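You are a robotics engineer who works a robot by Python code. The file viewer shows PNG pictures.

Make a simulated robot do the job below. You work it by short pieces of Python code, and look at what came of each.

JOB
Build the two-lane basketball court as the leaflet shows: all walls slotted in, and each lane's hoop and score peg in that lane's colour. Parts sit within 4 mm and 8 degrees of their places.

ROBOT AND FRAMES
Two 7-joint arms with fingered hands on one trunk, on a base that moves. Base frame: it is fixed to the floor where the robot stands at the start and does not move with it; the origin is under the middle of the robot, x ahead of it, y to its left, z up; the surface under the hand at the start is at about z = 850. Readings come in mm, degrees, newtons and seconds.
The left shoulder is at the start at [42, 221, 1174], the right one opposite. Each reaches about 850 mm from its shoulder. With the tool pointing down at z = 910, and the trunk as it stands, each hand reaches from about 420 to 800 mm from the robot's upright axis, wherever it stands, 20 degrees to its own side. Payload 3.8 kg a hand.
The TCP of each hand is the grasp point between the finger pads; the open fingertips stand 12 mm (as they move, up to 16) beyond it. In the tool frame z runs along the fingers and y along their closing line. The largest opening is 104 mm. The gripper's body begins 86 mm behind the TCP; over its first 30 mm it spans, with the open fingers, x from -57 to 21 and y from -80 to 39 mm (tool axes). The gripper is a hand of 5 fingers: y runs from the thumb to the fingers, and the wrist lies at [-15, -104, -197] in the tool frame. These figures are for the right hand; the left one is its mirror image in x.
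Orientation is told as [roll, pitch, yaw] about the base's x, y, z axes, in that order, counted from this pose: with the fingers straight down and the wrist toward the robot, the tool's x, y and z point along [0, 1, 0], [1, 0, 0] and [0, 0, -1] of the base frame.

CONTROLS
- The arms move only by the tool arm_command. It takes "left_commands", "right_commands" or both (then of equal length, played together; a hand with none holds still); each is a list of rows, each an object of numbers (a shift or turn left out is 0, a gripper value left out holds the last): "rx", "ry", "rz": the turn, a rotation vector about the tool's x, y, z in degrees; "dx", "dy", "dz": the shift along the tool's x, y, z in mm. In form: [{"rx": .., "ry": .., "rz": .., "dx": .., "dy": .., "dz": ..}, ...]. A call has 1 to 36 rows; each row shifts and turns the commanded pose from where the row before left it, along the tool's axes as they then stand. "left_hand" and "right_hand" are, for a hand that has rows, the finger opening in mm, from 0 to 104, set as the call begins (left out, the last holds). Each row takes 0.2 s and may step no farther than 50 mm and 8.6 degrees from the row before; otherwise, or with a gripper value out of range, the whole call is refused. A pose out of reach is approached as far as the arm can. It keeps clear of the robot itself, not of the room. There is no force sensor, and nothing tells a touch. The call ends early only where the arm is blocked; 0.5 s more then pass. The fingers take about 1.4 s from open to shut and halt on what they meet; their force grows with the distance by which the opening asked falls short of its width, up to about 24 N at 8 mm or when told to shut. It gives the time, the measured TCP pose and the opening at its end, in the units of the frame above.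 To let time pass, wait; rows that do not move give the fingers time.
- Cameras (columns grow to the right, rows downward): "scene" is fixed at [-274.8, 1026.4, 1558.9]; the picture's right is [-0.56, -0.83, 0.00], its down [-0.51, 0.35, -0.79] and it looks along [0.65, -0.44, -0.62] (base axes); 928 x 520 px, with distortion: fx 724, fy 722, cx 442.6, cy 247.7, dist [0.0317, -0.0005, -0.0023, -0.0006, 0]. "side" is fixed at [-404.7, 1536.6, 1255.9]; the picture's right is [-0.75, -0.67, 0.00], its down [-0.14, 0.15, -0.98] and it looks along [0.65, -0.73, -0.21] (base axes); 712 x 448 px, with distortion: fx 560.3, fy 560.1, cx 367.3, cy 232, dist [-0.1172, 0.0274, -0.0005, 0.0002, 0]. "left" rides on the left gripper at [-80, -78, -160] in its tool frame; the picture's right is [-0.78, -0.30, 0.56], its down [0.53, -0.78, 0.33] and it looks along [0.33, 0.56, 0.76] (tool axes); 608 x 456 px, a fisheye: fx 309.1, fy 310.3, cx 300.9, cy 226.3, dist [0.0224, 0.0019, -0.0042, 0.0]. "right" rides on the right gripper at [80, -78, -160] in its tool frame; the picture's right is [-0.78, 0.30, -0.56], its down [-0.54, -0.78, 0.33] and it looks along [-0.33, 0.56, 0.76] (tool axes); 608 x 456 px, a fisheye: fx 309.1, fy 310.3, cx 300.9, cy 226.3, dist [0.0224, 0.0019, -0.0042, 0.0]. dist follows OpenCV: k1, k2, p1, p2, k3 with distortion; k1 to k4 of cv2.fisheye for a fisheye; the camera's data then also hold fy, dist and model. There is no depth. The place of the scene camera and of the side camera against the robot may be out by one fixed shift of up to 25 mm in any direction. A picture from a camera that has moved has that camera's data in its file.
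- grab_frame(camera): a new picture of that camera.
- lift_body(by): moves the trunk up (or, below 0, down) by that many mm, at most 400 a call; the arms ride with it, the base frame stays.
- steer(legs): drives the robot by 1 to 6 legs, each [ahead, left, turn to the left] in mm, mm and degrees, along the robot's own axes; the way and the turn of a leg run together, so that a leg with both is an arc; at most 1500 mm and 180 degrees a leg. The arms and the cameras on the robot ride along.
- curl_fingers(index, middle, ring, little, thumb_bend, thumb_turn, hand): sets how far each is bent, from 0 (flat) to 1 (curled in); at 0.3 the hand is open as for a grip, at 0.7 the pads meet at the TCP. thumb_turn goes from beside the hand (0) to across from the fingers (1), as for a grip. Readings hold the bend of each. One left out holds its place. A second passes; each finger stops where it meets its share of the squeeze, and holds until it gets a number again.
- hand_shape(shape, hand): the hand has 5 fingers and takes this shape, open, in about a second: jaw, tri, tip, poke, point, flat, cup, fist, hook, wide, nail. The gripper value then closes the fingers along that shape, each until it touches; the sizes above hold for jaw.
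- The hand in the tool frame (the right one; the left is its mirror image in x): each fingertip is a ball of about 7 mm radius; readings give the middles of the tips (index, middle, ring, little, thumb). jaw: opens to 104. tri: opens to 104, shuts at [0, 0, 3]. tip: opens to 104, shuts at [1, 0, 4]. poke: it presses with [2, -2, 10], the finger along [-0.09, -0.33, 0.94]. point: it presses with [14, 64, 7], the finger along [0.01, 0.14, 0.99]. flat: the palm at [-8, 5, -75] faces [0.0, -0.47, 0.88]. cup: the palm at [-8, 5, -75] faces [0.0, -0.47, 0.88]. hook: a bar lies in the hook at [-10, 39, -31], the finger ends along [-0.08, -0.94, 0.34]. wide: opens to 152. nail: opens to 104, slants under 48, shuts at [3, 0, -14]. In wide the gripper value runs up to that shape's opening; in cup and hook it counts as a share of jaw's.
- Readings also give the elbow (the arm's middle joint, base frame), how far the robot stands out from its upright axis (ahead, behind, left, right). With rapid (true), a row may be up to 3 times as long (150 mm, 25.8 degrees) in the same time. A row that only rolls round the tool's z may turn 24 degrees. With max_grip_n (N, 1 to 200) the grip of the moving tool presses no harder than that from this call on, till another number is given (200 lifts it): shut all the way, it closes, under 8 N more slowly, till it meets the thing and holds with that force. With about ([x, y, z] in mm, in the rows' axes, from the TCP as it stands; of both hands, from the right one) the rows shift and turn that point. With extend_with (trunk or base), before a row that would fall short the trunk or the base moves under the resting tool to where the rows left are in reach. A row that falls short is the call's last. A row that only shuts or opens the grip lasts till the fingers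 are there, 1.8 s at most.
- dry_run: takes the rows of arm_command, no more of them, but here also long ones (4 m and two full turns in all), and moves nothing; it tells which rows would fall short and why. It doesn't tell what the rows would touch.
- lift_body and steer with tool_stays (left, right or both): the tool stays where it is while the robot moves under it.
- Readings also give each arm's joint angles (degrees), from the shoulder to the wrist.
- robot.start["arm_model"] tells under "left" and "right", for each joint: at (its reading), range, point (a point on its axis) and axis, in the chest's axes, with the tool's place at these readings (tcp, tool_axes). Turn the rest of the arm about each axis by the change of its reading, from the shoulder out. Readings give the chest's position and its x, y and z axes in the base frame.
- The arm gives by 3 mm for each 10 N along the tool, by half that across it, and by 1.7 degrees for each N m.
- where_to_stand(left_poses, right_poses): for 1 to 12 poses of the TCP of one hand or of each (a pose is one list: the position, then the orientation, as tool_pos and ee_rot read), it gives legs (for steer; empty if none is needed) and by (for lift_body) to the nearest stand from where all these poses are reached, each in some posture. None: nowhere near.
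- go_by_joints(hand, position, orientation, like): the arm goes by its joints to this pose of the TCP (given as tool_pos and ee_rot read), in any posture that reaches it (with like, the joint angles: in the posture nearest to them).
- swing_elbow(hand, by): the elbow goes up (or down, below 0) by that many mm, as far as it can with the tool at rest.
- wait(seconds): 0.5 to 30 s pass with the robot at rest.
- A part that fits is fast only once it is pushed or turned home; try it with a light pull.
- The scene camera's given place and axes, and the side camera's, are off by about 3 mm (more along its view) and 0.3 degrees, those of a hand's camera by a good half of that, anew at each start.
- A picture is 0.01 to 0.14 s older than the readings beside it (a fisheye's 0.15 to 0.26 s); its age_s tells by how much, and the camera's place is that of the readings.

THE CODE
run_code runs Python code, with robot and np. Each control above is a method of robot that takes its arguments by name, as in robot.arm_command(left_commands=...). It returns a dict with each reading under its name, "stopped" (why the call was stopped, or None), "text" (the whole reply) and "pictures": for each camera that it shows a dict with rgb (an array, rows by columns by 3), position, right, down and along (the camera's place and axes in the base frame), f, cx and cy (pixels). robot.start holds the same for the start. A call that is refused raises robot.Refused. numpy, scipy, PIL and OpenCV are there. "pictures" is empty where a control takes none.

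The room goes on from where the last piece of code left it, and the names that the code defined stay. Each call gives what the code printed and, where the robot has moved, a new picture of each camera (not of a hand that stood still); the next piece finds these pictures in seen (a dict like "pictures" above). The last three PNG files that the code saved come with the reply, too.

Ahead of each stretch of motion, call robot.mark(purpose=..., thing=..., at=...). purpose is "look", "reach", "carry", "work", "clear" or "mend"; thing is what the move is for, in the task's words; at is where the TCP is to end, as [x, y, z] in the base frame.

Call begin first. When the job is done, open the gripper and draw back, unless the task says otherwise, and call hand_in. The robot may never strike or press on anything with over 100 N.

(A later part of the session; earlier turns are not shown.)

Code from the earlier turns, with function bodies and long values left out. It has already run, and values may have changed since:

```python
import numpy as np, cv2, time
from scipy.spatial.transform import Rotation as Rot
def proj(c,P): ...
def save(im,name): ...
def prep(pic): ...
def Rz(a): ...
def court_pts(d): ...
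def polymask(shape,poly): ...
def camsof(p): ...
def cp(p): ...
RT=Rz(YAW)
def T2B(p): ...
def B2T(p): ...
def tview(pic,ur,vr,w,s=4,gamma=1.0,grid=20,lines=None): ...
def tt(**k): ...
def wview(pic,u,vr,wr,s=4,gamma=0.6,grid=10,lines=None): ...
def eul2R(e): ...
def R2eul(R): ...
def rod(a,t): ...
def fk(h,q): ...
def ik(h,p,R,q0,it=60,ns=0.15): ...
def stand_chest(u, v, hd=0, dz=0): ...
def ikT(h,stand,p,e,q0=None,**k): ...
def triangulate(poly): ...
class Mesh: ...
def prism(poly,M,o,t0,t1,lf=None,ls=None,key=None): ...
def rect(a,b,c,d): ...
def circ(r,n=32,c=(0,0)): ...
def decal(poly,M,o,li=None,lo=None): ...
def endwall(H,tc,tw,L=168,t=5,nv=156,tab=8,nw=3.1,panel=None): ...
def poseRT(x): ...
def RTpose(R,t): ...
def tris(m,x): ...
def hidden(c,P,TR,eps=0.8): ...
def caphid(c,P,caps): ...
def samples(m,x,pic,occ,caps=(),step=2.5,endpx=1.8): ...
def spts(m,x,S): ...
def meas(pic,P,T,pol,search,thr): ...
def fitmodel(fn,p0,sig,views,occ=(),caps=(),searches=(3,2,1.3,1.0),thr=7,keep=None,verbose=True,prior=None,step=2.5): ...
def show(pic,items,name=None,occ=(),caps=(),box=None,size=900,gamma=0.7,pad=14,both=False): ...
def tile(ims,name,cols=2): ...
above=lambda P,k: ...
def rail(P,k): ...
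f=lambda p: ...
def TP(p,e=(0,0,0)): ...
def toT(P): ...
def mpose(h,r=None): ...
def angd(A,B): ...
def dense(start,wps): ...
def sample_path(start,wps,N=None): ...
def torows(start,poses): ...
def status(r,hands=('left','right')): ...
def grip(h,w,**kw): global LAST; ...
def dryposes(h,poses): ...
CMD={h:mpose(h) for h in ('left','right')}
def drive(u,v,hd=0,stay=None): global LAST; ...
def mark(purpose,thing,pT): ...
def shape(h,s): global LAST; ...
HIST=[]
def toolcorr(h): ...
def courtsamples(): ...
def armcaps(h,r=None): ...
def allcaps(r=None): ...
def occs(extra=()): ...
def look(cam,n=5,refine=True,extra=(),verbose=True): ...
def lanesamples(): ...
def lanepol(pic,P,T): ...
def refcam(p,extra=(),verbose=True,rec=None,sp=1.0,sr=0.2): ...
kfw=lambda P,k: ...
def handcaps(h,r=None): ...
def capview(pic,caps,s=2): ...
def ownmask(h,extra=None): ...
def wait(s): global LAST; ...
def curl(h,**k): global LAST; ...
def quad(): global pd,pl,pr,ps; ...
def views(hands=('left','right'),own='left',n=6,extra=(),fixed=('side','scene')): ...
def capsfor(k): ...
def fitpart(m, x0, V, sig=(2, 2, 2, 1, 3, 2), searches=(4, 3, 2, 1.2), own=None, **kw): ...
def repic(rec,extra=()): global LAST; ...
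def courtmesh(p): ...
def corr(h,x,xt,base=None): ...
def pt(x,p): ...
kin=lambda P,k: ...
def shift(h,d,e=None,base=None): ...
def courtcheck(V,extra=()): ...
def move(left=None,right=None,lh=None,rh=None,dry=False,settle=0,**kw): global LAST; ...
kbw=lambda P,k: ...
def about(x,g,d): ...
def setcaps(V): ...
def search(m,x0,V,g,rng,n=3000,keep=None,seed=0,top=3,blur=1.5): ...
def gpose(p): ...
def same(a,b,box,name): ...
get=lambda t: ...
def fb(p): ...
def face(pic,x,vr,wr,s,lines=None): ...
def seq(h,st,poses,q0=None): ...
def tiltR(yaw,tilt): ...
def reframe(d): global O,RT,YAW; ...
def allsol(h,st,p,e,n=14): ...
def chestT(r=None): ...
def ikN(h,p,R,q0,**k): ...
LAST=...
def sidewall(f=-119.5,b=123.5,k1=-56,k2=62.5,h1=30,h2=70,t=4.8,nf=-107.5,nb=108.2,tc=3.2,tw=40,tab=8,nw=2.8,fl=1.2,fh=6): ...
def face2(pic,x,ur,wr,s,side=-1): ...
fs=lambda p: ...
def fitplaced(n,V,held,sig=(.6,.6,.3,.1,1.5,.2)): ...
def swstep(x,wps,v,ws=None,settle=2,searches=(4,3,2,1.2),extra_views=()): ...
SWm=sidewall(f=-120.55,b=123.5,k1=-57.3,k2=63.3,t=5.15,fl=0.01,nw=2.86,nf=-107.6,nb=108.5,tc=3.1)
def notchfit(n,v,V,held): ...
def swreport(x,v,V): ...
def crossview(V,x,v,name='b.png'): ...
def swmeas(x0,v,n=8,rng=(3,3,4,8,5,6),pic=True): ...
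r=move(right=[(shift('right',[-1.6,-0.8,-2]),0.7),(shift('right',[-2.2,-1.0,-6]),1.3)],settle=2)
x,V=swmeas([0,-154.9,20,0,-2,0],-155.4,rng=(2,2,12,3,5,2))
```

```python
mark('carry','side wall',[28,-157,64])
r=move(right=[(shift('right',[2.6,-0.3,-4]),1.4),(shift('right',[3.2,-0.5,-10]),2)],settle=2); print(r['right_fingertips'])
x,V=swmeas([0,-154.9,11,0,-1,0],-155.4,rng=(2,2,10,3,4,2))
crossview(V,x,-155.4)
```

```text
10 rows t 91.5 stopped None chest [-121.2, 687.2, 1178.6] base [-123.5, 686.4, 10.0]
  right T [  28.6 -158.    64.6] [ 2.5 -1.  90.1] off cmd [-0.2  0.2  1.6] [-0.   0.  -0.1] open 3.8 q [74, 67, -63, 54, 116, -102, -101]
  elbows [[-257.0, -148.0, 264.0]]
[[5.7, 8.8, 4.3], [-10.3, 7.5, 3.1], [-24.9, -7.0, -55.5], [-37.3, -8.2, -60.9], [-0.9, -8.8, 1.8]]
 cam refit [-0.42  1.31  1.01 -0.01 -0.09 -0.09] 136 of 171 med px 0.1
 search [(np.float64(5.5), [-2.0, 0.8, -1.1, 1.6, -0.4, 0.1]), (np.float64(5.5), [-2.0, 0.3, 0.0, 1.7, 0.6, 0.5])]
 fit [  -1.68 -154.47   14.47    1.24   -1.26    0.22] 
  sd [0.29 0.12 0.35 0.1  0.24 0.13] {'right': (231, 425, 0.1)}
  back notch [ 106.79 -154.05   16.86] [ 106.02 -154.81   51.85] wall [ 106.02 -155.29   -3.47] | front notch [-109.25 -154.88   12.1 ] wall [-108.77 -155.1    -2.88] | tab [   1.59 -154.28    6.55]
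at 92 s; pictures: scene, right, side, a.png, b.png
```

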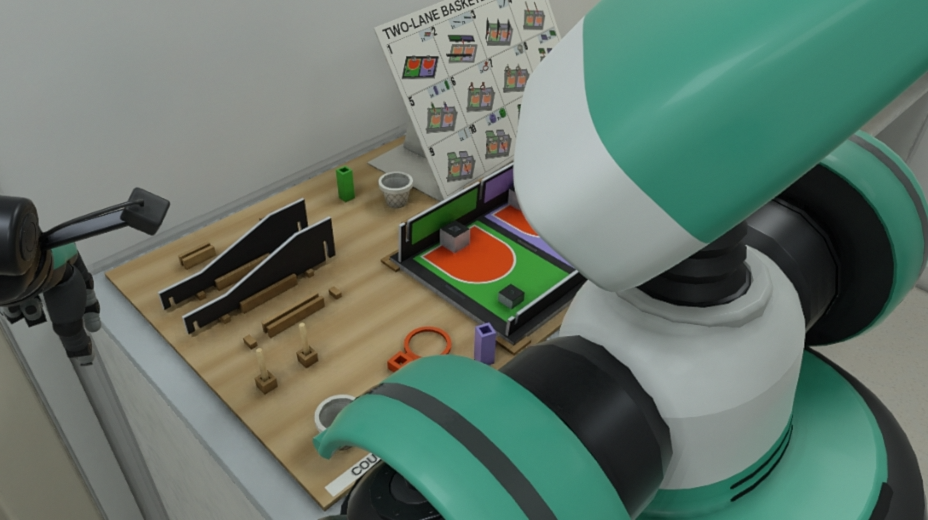

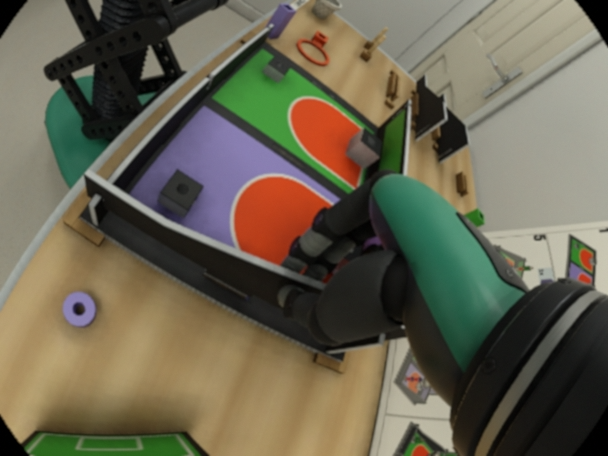

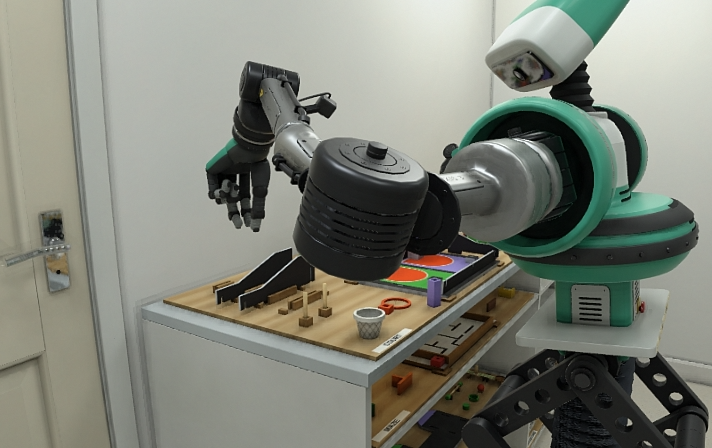

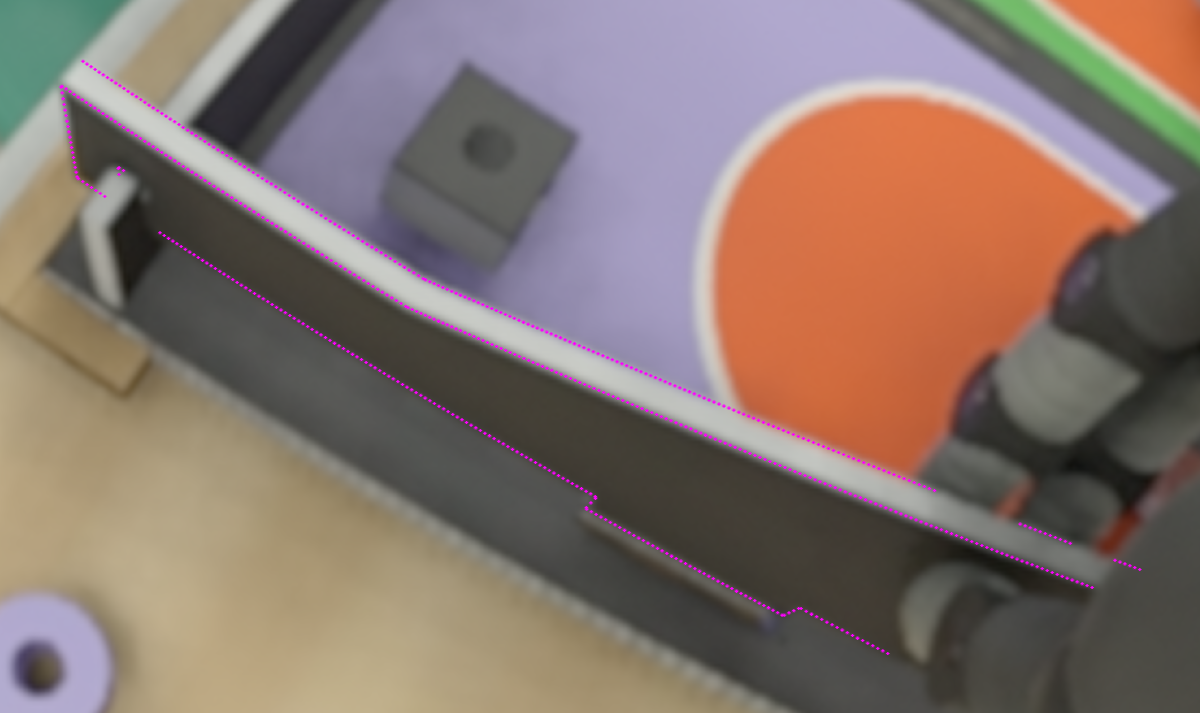

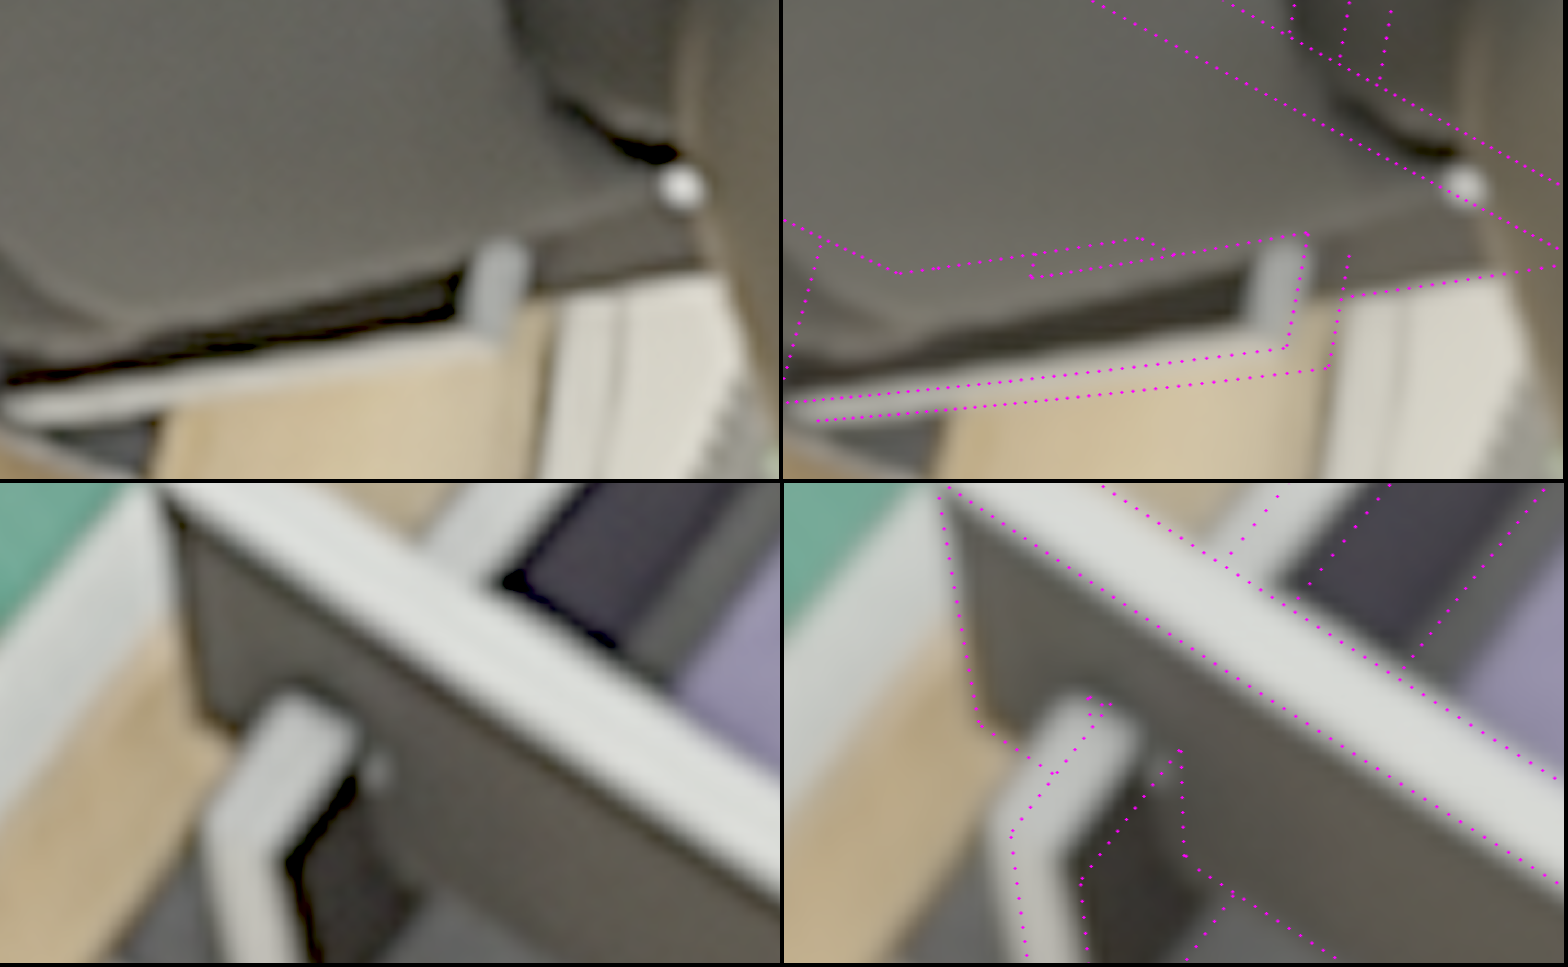

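```python
import inspect, time
print(LAST['text'])
y,V=swmeas(x,-155.4,rng=(1,1,2,2,2,2))
print(y)
crossview(V,y,-155.2)
```

```text
time_s: 91.5
left_tool_pos: [265.3, 1036.7, 1089.7]
left_ee_rot: [0.0, -0.2, -9.8]
left_gripper_width: 24.3
left_shape: tri
left_bend: [0.6, 0.61, 0.95, 0.96, 0.6, 1.0]
left_fingertips: [[-8.8, 18.7, 4.4], [8.9, 18.6, 4.2], [25.1, -7.0, -55.4], [36.8, -7.5, -62.5], [-0.3, -19.6, 3.2]]
left_joint angles: [77.8, 84.1, -49.9, 123.9, 87.7, -73.8, 20.8]
left_elbow: [-117.8, 1202.5, 1175.9]
right_tool_pos: [410.6, 282.2, 934.2]
right_ee_rot: [2.5, -1.0, 100.0]
right_gripper_width: 3.8
right_shape: fingers
right_bend: [0.7, 0.7, 0.95, 0.96, 0.67, 1.0]
right_fingertips: [[5.7, 8.8, 4.3], [-10.3, 7.5, 3.1], [-24.9, -7.0, -55.5], [-37.3, -8.2, -60.9], [-0.9, -8.8, 1.8]]
right_joint angles: [73.7, 67.4, -62.6, 53.7, 116.0, -101.6, -101.2]
right_elbow: [127.9, 243.0, 1133.2]
right joints allow a turn about the tool's z of: [270.0, -70.0]
trunk travel left (down, up): [-250.0, 206.0]
robot x, y, heading: [-123.5, 686.4, 10.0]
stands out: [526.0, 374.0, 579.0, 653.0]
chest position: [-121.2, 687.2, 1178.6]
chest axes: [[0.979, 0.1701, -0.112], [-0.1712, 0.9852, -0.0004], [0.1103, 0.0196, 0.9937]]
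 cam refit [-0.32  1.35  0.96 -0.01 -0.08 -0.06] 127 of 170 med px 0.1
 search [(np.float64(5.7), [0.0, 0.3, -1.8, 0.7, -0.4, -0.0]), (np.float64(5.7), [-0.5, -0.1, -0.2, 0.3, -0.6, -0.3])]
 fit [  -1.61 -154.43   14.48    1.24   -1.21    0.27] 
  sd [0.29 0.12 0.35 0.11 0.24 0.13] {'right': (231, 425, 0.1)}
  back notch [ 106.86 -153.92   16.77] [ 106.13 -154.68   51.76] wall [ 105.98 -155.22   -3.45] | front notch [-109.19 -154.94   12.2 ] wall [-108.74 -155.1    -2.87] | tab [   1.66 -154.24    6.55]
[  -1.61 -154.43   14.48    1.24   -1.21    0.27]
at 92 s; pictures: a.png, b.png
```

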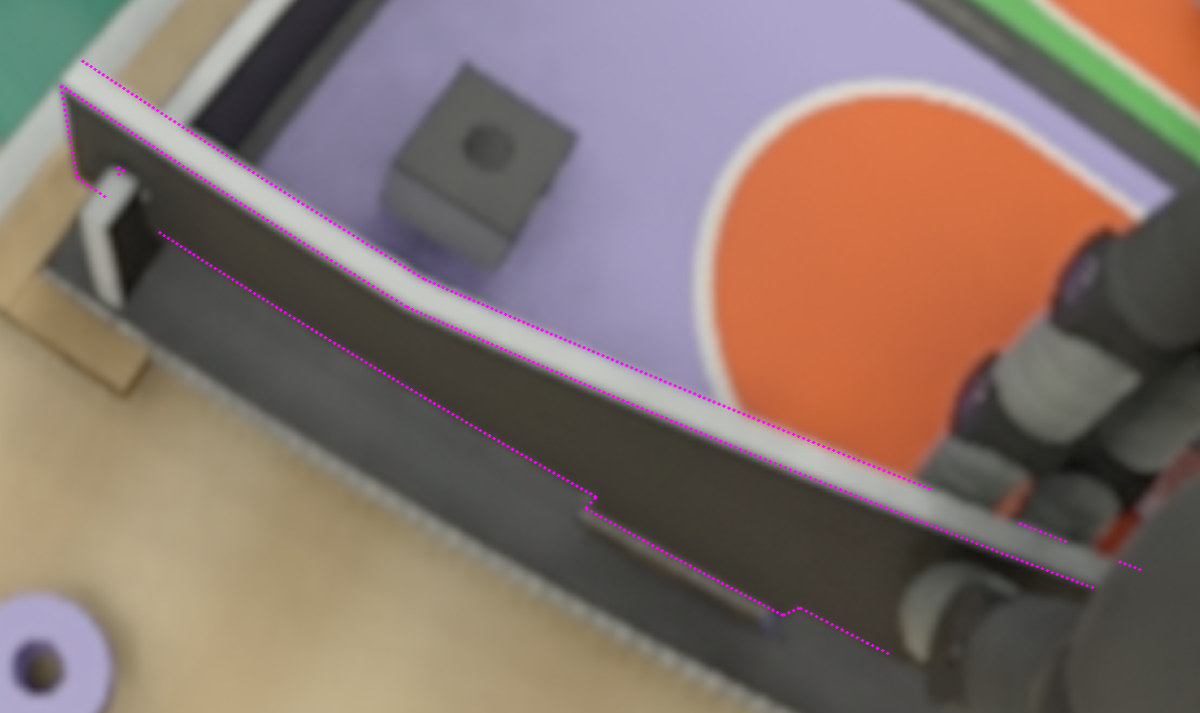

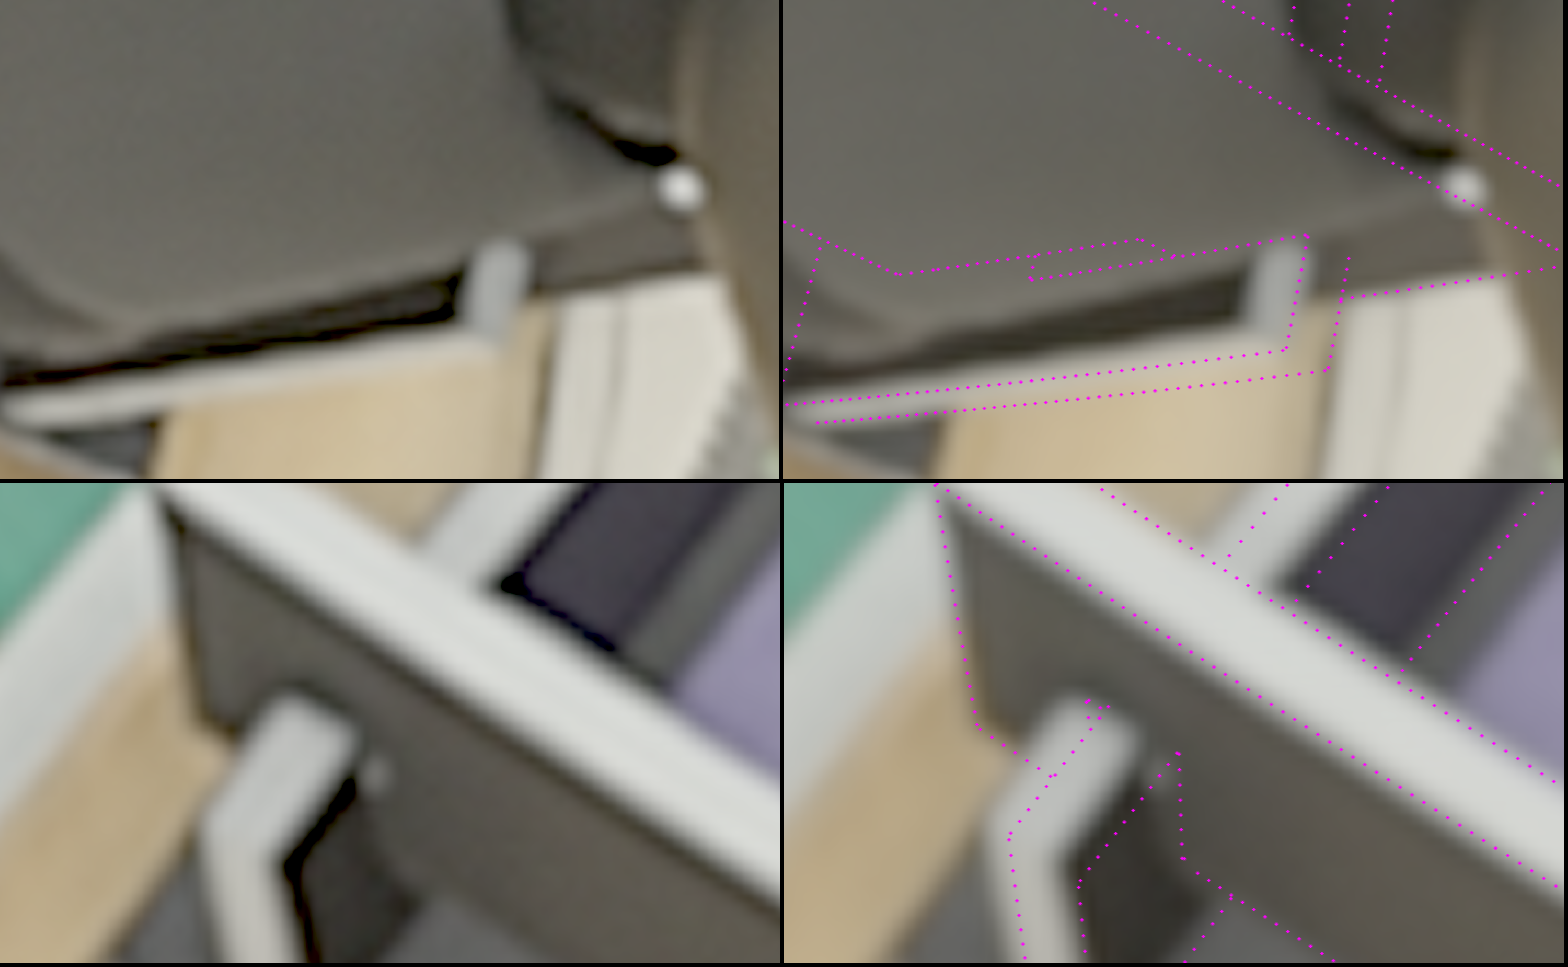

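```python
x=y
mark('mend','side wall',[28.6,-158,64.6])
r=curl('right',index=.70,middle=.70,thumb_bend=.70)
y,V=swmeas(x,-155.4,rng=(1.5,1.5,2,2,2,2))
print(V['right']['sd'], toT(mpose('right')), toT(CMD['right']))
```

```text
curl 92.5 2.1 [[5.9, 6.9, 4.0], [-11.4, 7.6, 5.6], [-24.9, -7.0, -55.5], [-37.3, -8.2, -60.9], [0.2, -7.9, 4.1]] [0.69, 0.69, 0.95, 0.96, 0.7, 1.0]
 cam refit [-0.58  1.73  1.18 -0.01 -0.11 -0.1 ] 139 of 170 med px 0.09
 search [(np.float64(5.6), [-1.5, -0.3, -0.6, 0.8, -0.7, -0.2]), (np.float64(5.6), [-1.1, 0.3, -2.0, 0.6, -0.9, -0.3])]
 fit [  -1.65 -154.43   14.44    1.38   -1.28    0.21] 
  sd [0.26 0.12 0.31 0.11 0.23 0.12] {'right': (229, 424, 0.1)}
  back notch [ 106.82 -154.04   16.87] [ 106.04 -154.88   51.85] wall [ 105.89 -155.35   -3.35] | front notch [-109.22 -154.81   12.03] wall [-108.74 -155.07   -2.71] | tab [   1.63 -154.22    6.51]
2.545227289199829 (array([  28.08, -158.16,   64.43]), array([ 2.6, -1. , 90. ])) (array([  28.84, -158.25,   63.06]), array([ 2.53, -1.03, 90.25]))
at 92 s; pictures: scene, side, a.png
```

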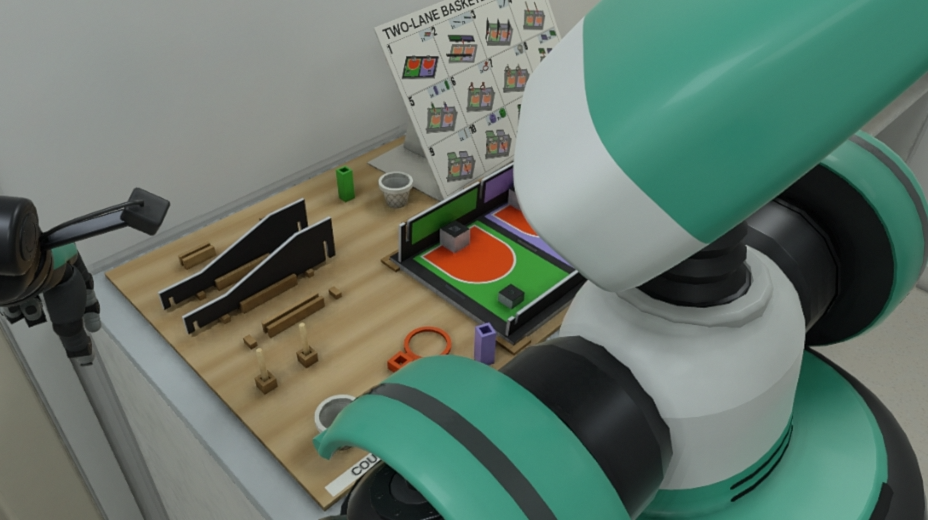

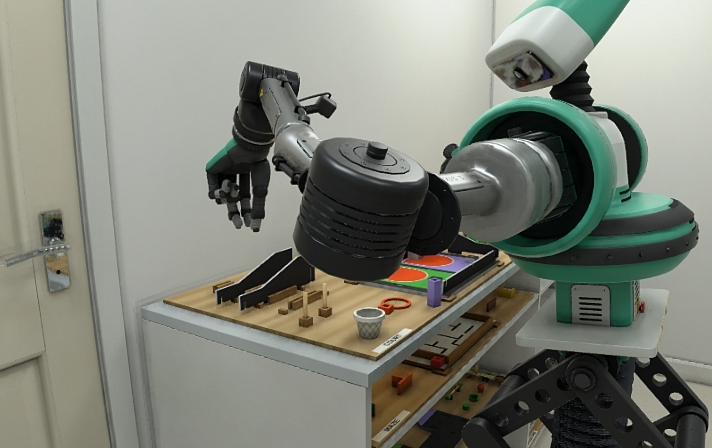

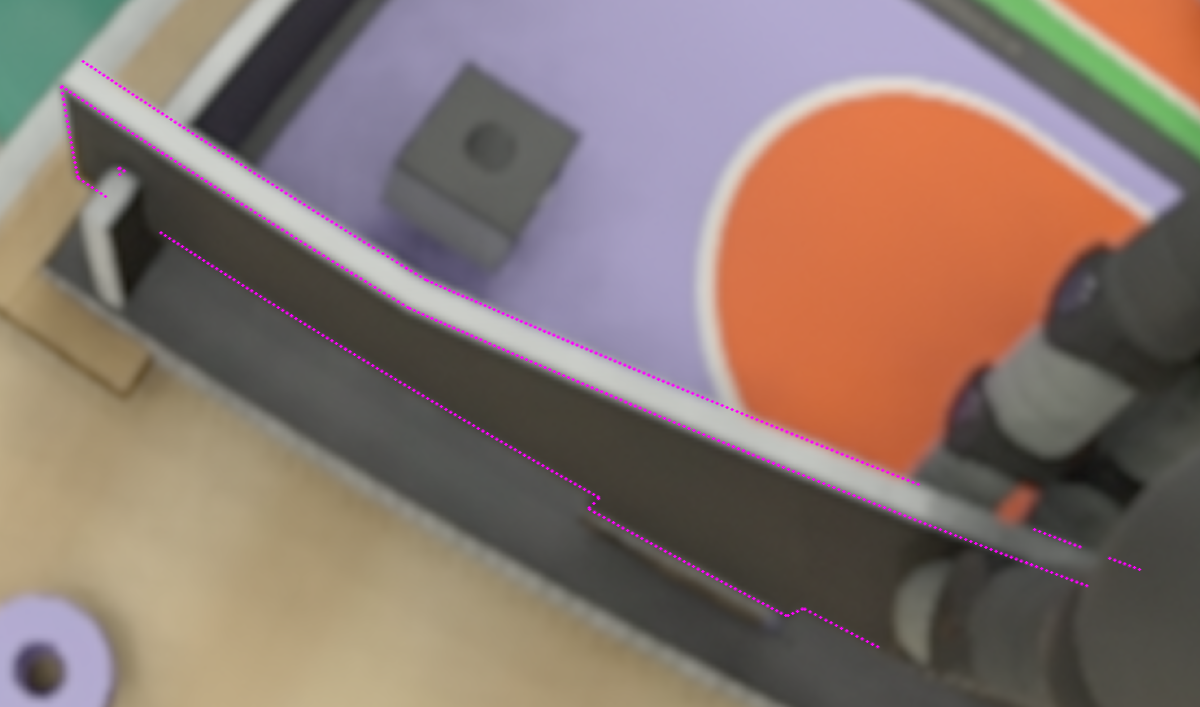

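```python
x=y
mark('carry','side wall',[29,-157,59])
y,V=swstep(x,[([0.2,-155.2,13.2,0,0,0],2),([0.2,-155.2,9.5,0,0,0],2)],-155.4)
print(LAST['right_fingertips'],LAST['right_gripper_width'], toT(mpose('right')), toT(CMD['right']))
```

```text
7 rows t 93.9 stopped None chest [-121.2, 686.8, 1178.6] base [-123.5, 686.4, 10.0]
  right T [  32.7 -155.8   58.8] [ 3.8  0.2 90.1] off cmd [0.9 2.2 1.3] [-0.  -0.1  0.1] open 2.1 q [74, 66, -63, 52, 114, -102, -101]
  elbows [[-249.0, -145.0, 265.0]]
 cam refit [-0.37  1.58  0.83 -0.08 -0.03  0.02] 128 of 173 med px 0.1
 fit [   0.11 -155.77    9.79   -0.56    0.86   -0.13] 
  sd [0.24 0.16 0.32 0.22 0.22 0.13] {'right': (209, 424, 0.08)}
  back notch [ 108.6  -156.02    8.16] [ 109.13 -155.67   43.15] wall [ 108.67 -155.6     1.39] | front notch [-107.47 -155.52   11.41] wall [-107.11 -155.23    0.84] | tab [   3.09 -155.85    1.74]
[[5.9, 6.9, 4.0], [-11.4, 7.6, 5.6], [-24.9, -7.0, -55.5], [-37.3, -8.2, -60.9], [0.2, -7.9, 4.1]] 2.1 (array([  32.66, -155.81,   58.83]), array([ 3.8,  0.2, 90.1])) (array([  31.76, -157.97,   57.5 ]), array([ 3.81,  0.35, 90.03]))
at 94 s; pictures: scene, right, side, a.png
```

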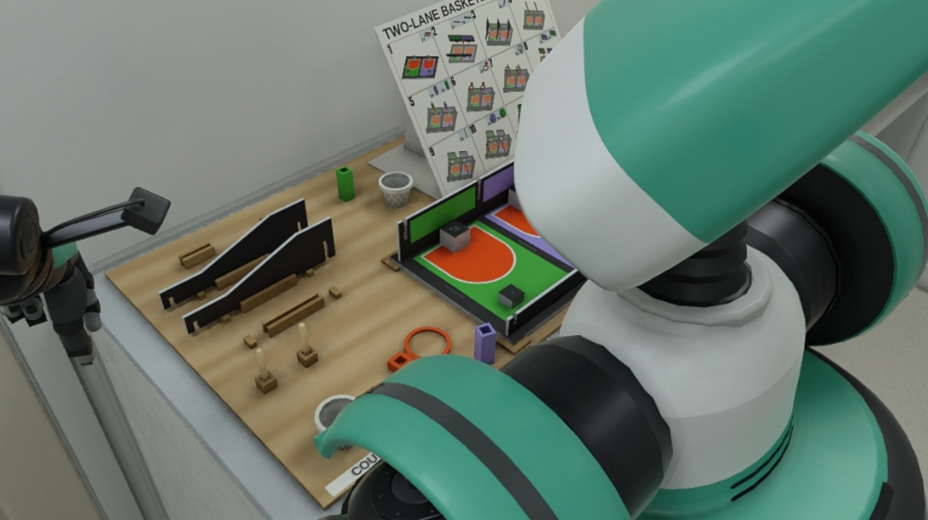

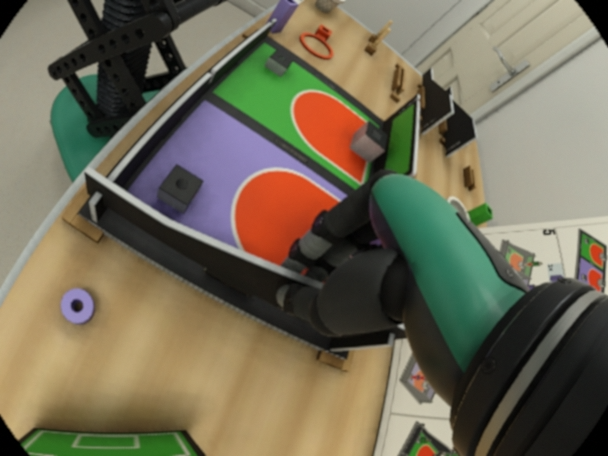

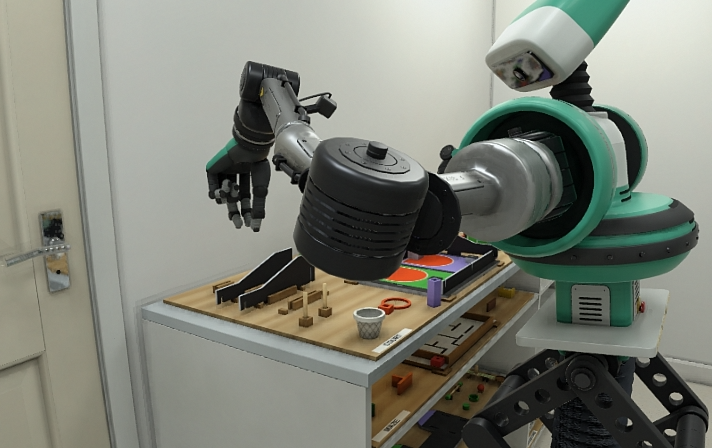

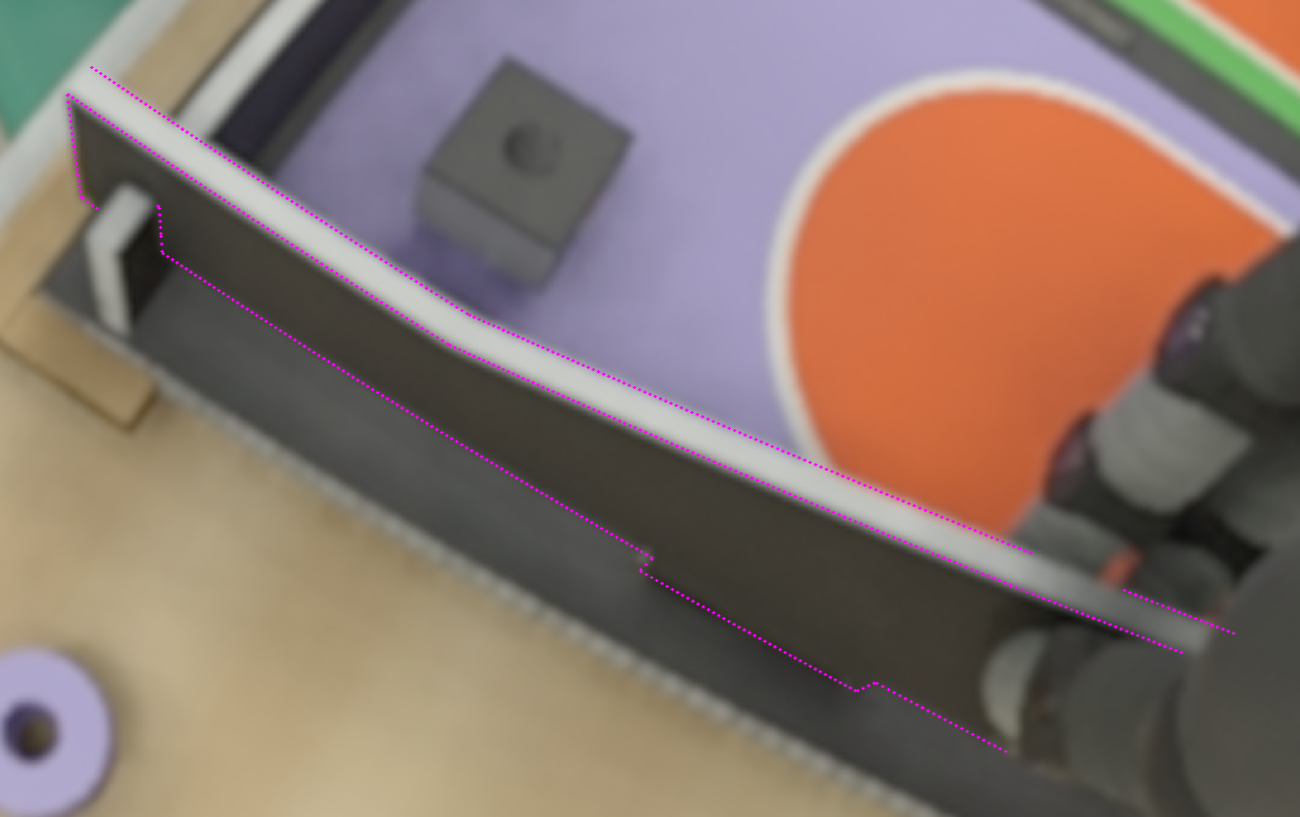

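```python
x=y
print(len(HIST),[ (i,h['cam'],h['r']['time_s']) for i,h in enumerate(HIST)][-16:])
def prof(p,A,B,n=120,wd=None):
    t=np.linspace(0,1,n); P=np.array(A,float)[None]*(1-t[:,None])+np.array(B,float)[None]*t[:,None]
    from scipy.ndimage import map_coordinates
    out=[]
    for o in (wd if wd is not None else [np.zeros(3)]):
        q=proj(p,T2B(P+o)); out.append(map_coordinates(p['rgb'].mean(2),[q[:,1],q[:,0]],order=3))
    return P,np.mean(out,0)
p=V['right']
im=tview(p,(-125,-90),(-178,-140),29.6,s=22,gamma=0.7,grid=5)
save(im,'a.png')
P,g=prof(p,[-106.9,-174,29.6],[-106.9,-140,29.6],69,wd=[[d,0,0] for d in(-1,0,1)])
print(np.c_[P[:,1],g].round(1).tolist())
```

```text
57 [(41, 'left', 67.5), (42, 'right', 71.4), (43, 'right', 72.9), (44, 'right', 75.7), (45, 'right', 78.6), (46, 'right', 80.5), (47, 'right', 82.0), (48, 'right', 83.5), (49, 'right', 84.8), (50, 'right', 85.4), (51, 'right', 86.7), (52, 'right', 89.4), (53, 'right', 91.5), (54, 'right', 91.5), (55, 'right', 92.5), (56, 'right', 93.9)]
[[-174.0, 33.8], [-173.5, 33.9], [-173.0, 35.5], [-172.5, 39.5], [-172.0, 46.6], [-171.5, 56.8], [-171.0, 69.8], [-170.5, 84.1], [-170.0, 98.2], [-169.5, 109.9], [-169.0, 117.9], [-168.5, 123.0], [-168.0, 126.8], [-167.5, 129.6], [-167.0, 131.0], [-166.5, 131.2], [-166.0, 129.8], [-165.5, 127.8], [-165.0, 126.5], [-164.5, 125.9], [-164.0, 125.7], [-163.5, 125.3], [-163.0, 124.2], [-162.5, 122.9], [-162.0, 120.9], [-161.5, 118.2], [-161.0, 115.0], [-160.5, 109.4], [-160.0, 97.7], [-159.5, 77.8], [-159.0, 53.5], [-158.5, 32.8], [-158.0, 21.6], [-157.5, 19.9], [-157.0, 21.7], [-156.5, 23.7], [-156.0, 24.8], [-155.5, 24.9], [-155.0, 24.4], [-154.5, 25.7], [-154.0, 36.3], [-153.5, 60.6], [-153.0, 93.7], [-152.5, 127.3], [-152.0, 153.7], [-151.5, 169.0], [-151.0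, 174.3], [-150.5, 174.7], [-150.0, 174.3], [-149.5, 173.7], [-149.0, 171.7], [-148.5, 165.8], [-148.0, 155.2], [-147.5, 142.9], [-147.0, 133.9], [-146.5, 130.8], [-146.0, 131.9], [-145.5, 134.0], [-145.0, 135.9], [-144.5, 137.7], [-144.0, 140.1], [-143.5, 143.5], [-143.0, 146.9], [-142.5, 149.4], [-142.0, 150.9], [-141.5, 151.8], [-141.0, 152.6], [-140.5, 153.2], [-140.0, 154.0]]
at 94 s; pictures: a.png
```

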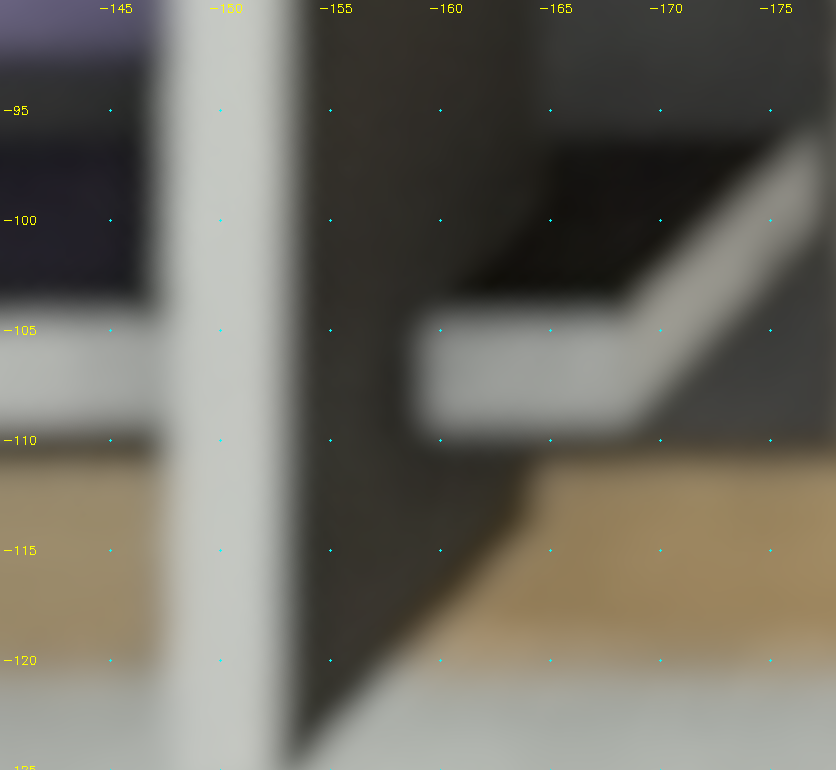

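```python
ims=[]
for i in (44,45,46,47,49,51,52,55,56):
    p=repic(HIST[i]); 
    ims.append(tview(p,(-120,-95),(-175,-140),29.6,s=14,gamma=0.7,grid=5))
    print(i,np.round(B2T(p['position']),1))
tile(ims,'a.png',3)
```

```text
44 [ -69.3 -251.1  231. ]
45 [ -69.1 -248.3  212.4]
46 [ -46.6 -248.3  234.8]
47 [ -43.3 -233.4  245.1]
49 [ -52.1 -234.6  240.6]
51 [ -45.8 -235.3  241.1]
52 [ -47.6 -236.5  235.6]
55 [ -45.2 -236.   226.5]
56 [ -38.1 -232.8  224. ]
at 94 s; pictures: a.png
```

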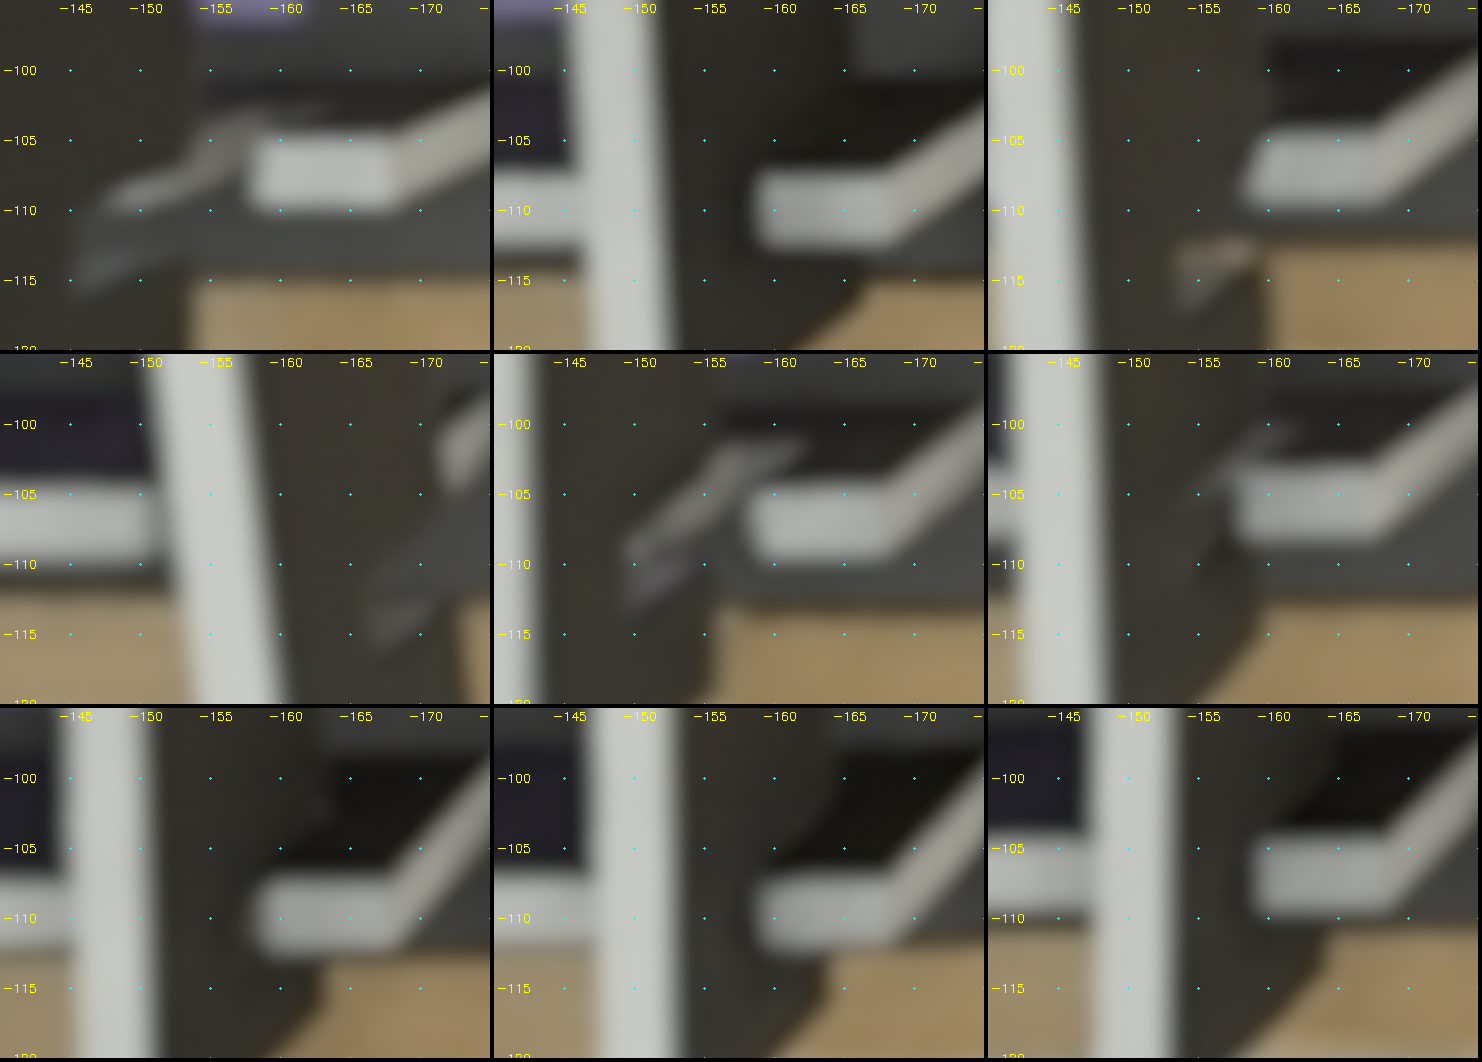

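```python
mark('mend','side wall',[32,-157,57.5])
p,R=CMD['right']
P1=(p+RT@np.array([0,0.9,0]), Rz(-1.5)@R)
r=move(right=[(P1,1)],settle=2)
V=views(own='right',hands=('right',),fixed=(),n=8,extra=[(SWm,x)])
y=fitpart(SWm,x,V,sig=(2,2,2,2,2,2),keep=lambda P,k:P[:,2]>-0.1); swreport(y,-155.4,V)
tile([tview(V['right'],(-120,-95),(-175,-140),29.6,s=20,gamma=0.7,grid=5),tview(V['right'],(-30,35),(-185,-140),-0.4,s=10,gamma=0.5,grid=5)],'b.png')
print(LAST['right_fingertips'])
```

```text
3 rows t 95.0 stopped None chest [-121.1, 686.7, 1178.6] base [-123.5, 686.4, 10.0]
  right T [  31.6 -157.4   57.4] [ 3.8  0.1 88.6] off cmd [-0.2 -0.4 -0.1] [-0.  -0.2  0.1] open 3.3 q [74, 66, -63, 53, 115, -101, -99]
  elbows [[-252.0, -147.0, 261.0]]
 cam refit [-1.14  0.62  0.93 -0.09  0.02  0.05] 143 of 177 med px 0.09
 fit [  -0.86 -156.25   10.91   -2.07    0.8    -0.08] 
  sd [0.29 0.16 0.37 0.21 0.23 0.14] {'right': (210, 404, 0.06)}
  back notch [ 107.63 -156.4     9.39] [ 108.12 -155.13   44.37] wall [ 108.49 -154.84   -0.35] | front notch [-108.45 -156.1    12.4 ] wall [-107.5  -155.25   -0.01] | tab [   2.13 -156.54    2.87]
[[6.7, 6.7, 3.8], [-8.5, 7.7, 2.1], [-24.9, -7.0, -55.5], [-37.3, -8.2, -60.9], [0.1, -8.9, 2.7]]
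at 95 s; pictures: scene, side, b.png
```

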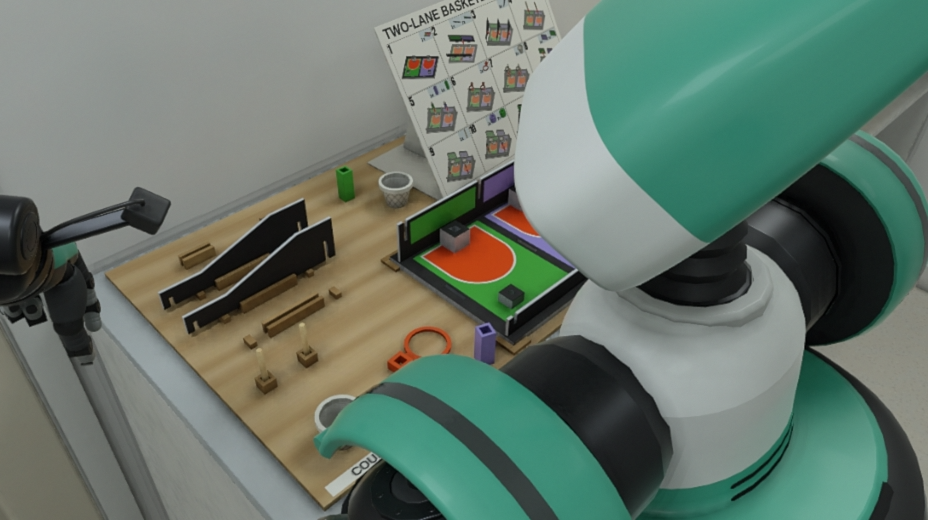

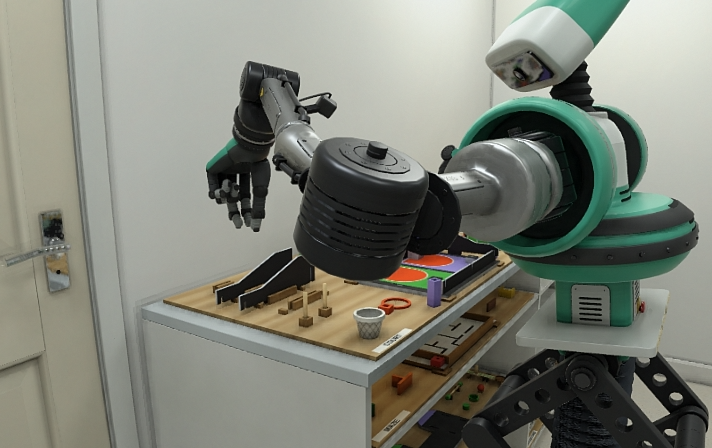

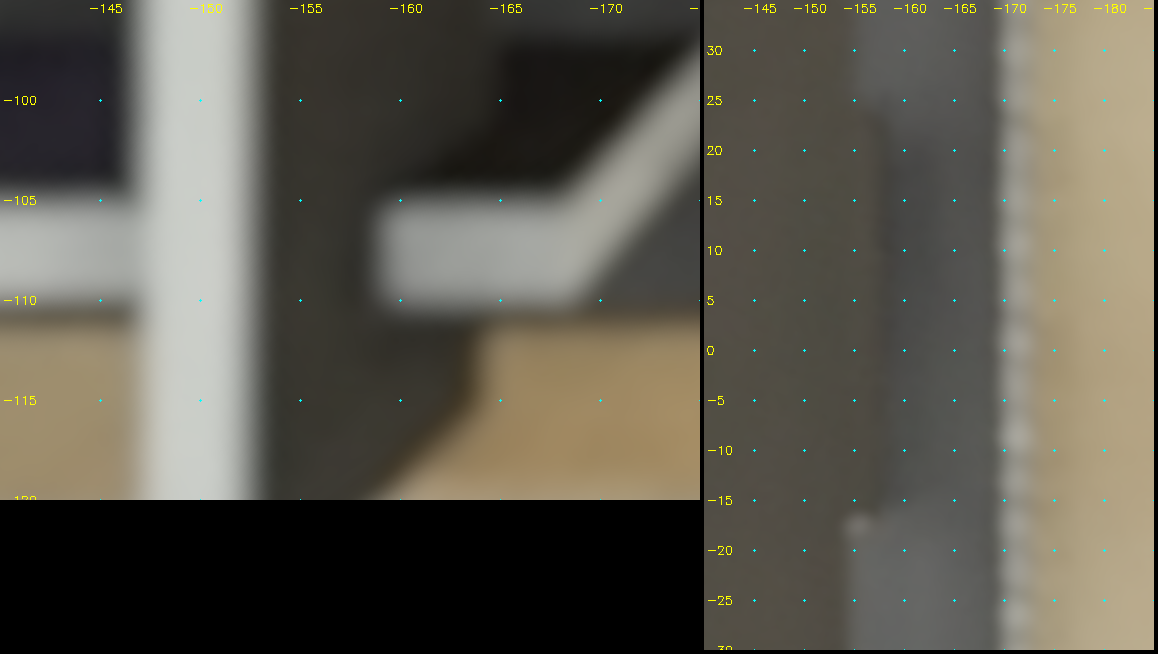

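```python
x=y
def rotT(axis,deg): return RT@Rot.from_euler(axis,deg,degrees=True).as_matrix()@RT.T
p,R=CMD['right']
P1=(p+RT@np.array([0.3,1.1,0]), rotT('y',-0.7)@Rz(-1.0)@R)
r=move(right=[(P1,1)],settle=2)
V=views(own='right',hands=('right',),fixed=(),n=8,extra=[(SWm,x)])
y=fitpart(SWm,x,V,sig=(2,2,2,2,2,2),keep=lambda P,k:P[:,2]>-0.1); swreport(y,-155.4,V)
tile([tview(V['right'],(-120,-95),(-175,-140),29.6,s=20,gamma=0.7,grid=5),tview(V['right'],(-30,35),(-185,-140),-0.4,s=10,gamma=0.5,grid=5)],'b.png')
print(LAST['right_fingertips'],V['right']['sd'])
```

```text
4 rows t 96.0 stopped None chest [-121.1, 686.7, 1178.6] base [-123.5, 686.4, 10.0]
  right T [  31.6 -155.9   57.9] [ 3.2  0.2 87.6] off cmd [-0.4  0.   0.4] [ 0.1 -0.1  0.1] open 2.7 q [73, 68, -63, 55, 115, -99, -98]
  elbows [[-256.0, -148.0, 264.0]]
 cam refit [ 0.15  1.69  1.73 -0.08 -0.05  0.05] 138 of 180 med px 0.09
 fit [  -0.61 -154.53   10.73   -1.82    1.24   -0.82] 
  sd [0.28 0.16 0.38 0.21 0.23 0.14] {'right': (212, 409, 0.06)}
  back notch [ 107.86 -156.09    8.38] [ 108.63 -154.98   43.36] wall [ 108.54 -154.71    0.71] | front notch [-108.17 -152.99   13.06] wall [-107.54 -154.65    0.37] | tab [   2.31 -154.83    2.67]
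[[5.5, 8.3, 3.7], [-11.0, 8.5, 3.9], [-24.9, -7.0, -55.5], [-37.3, -8.2, -60.9], [-0.3, -7.4, 2.9]] 3.631815195083618
at 96 s; pictures: scene, side, b.png
```

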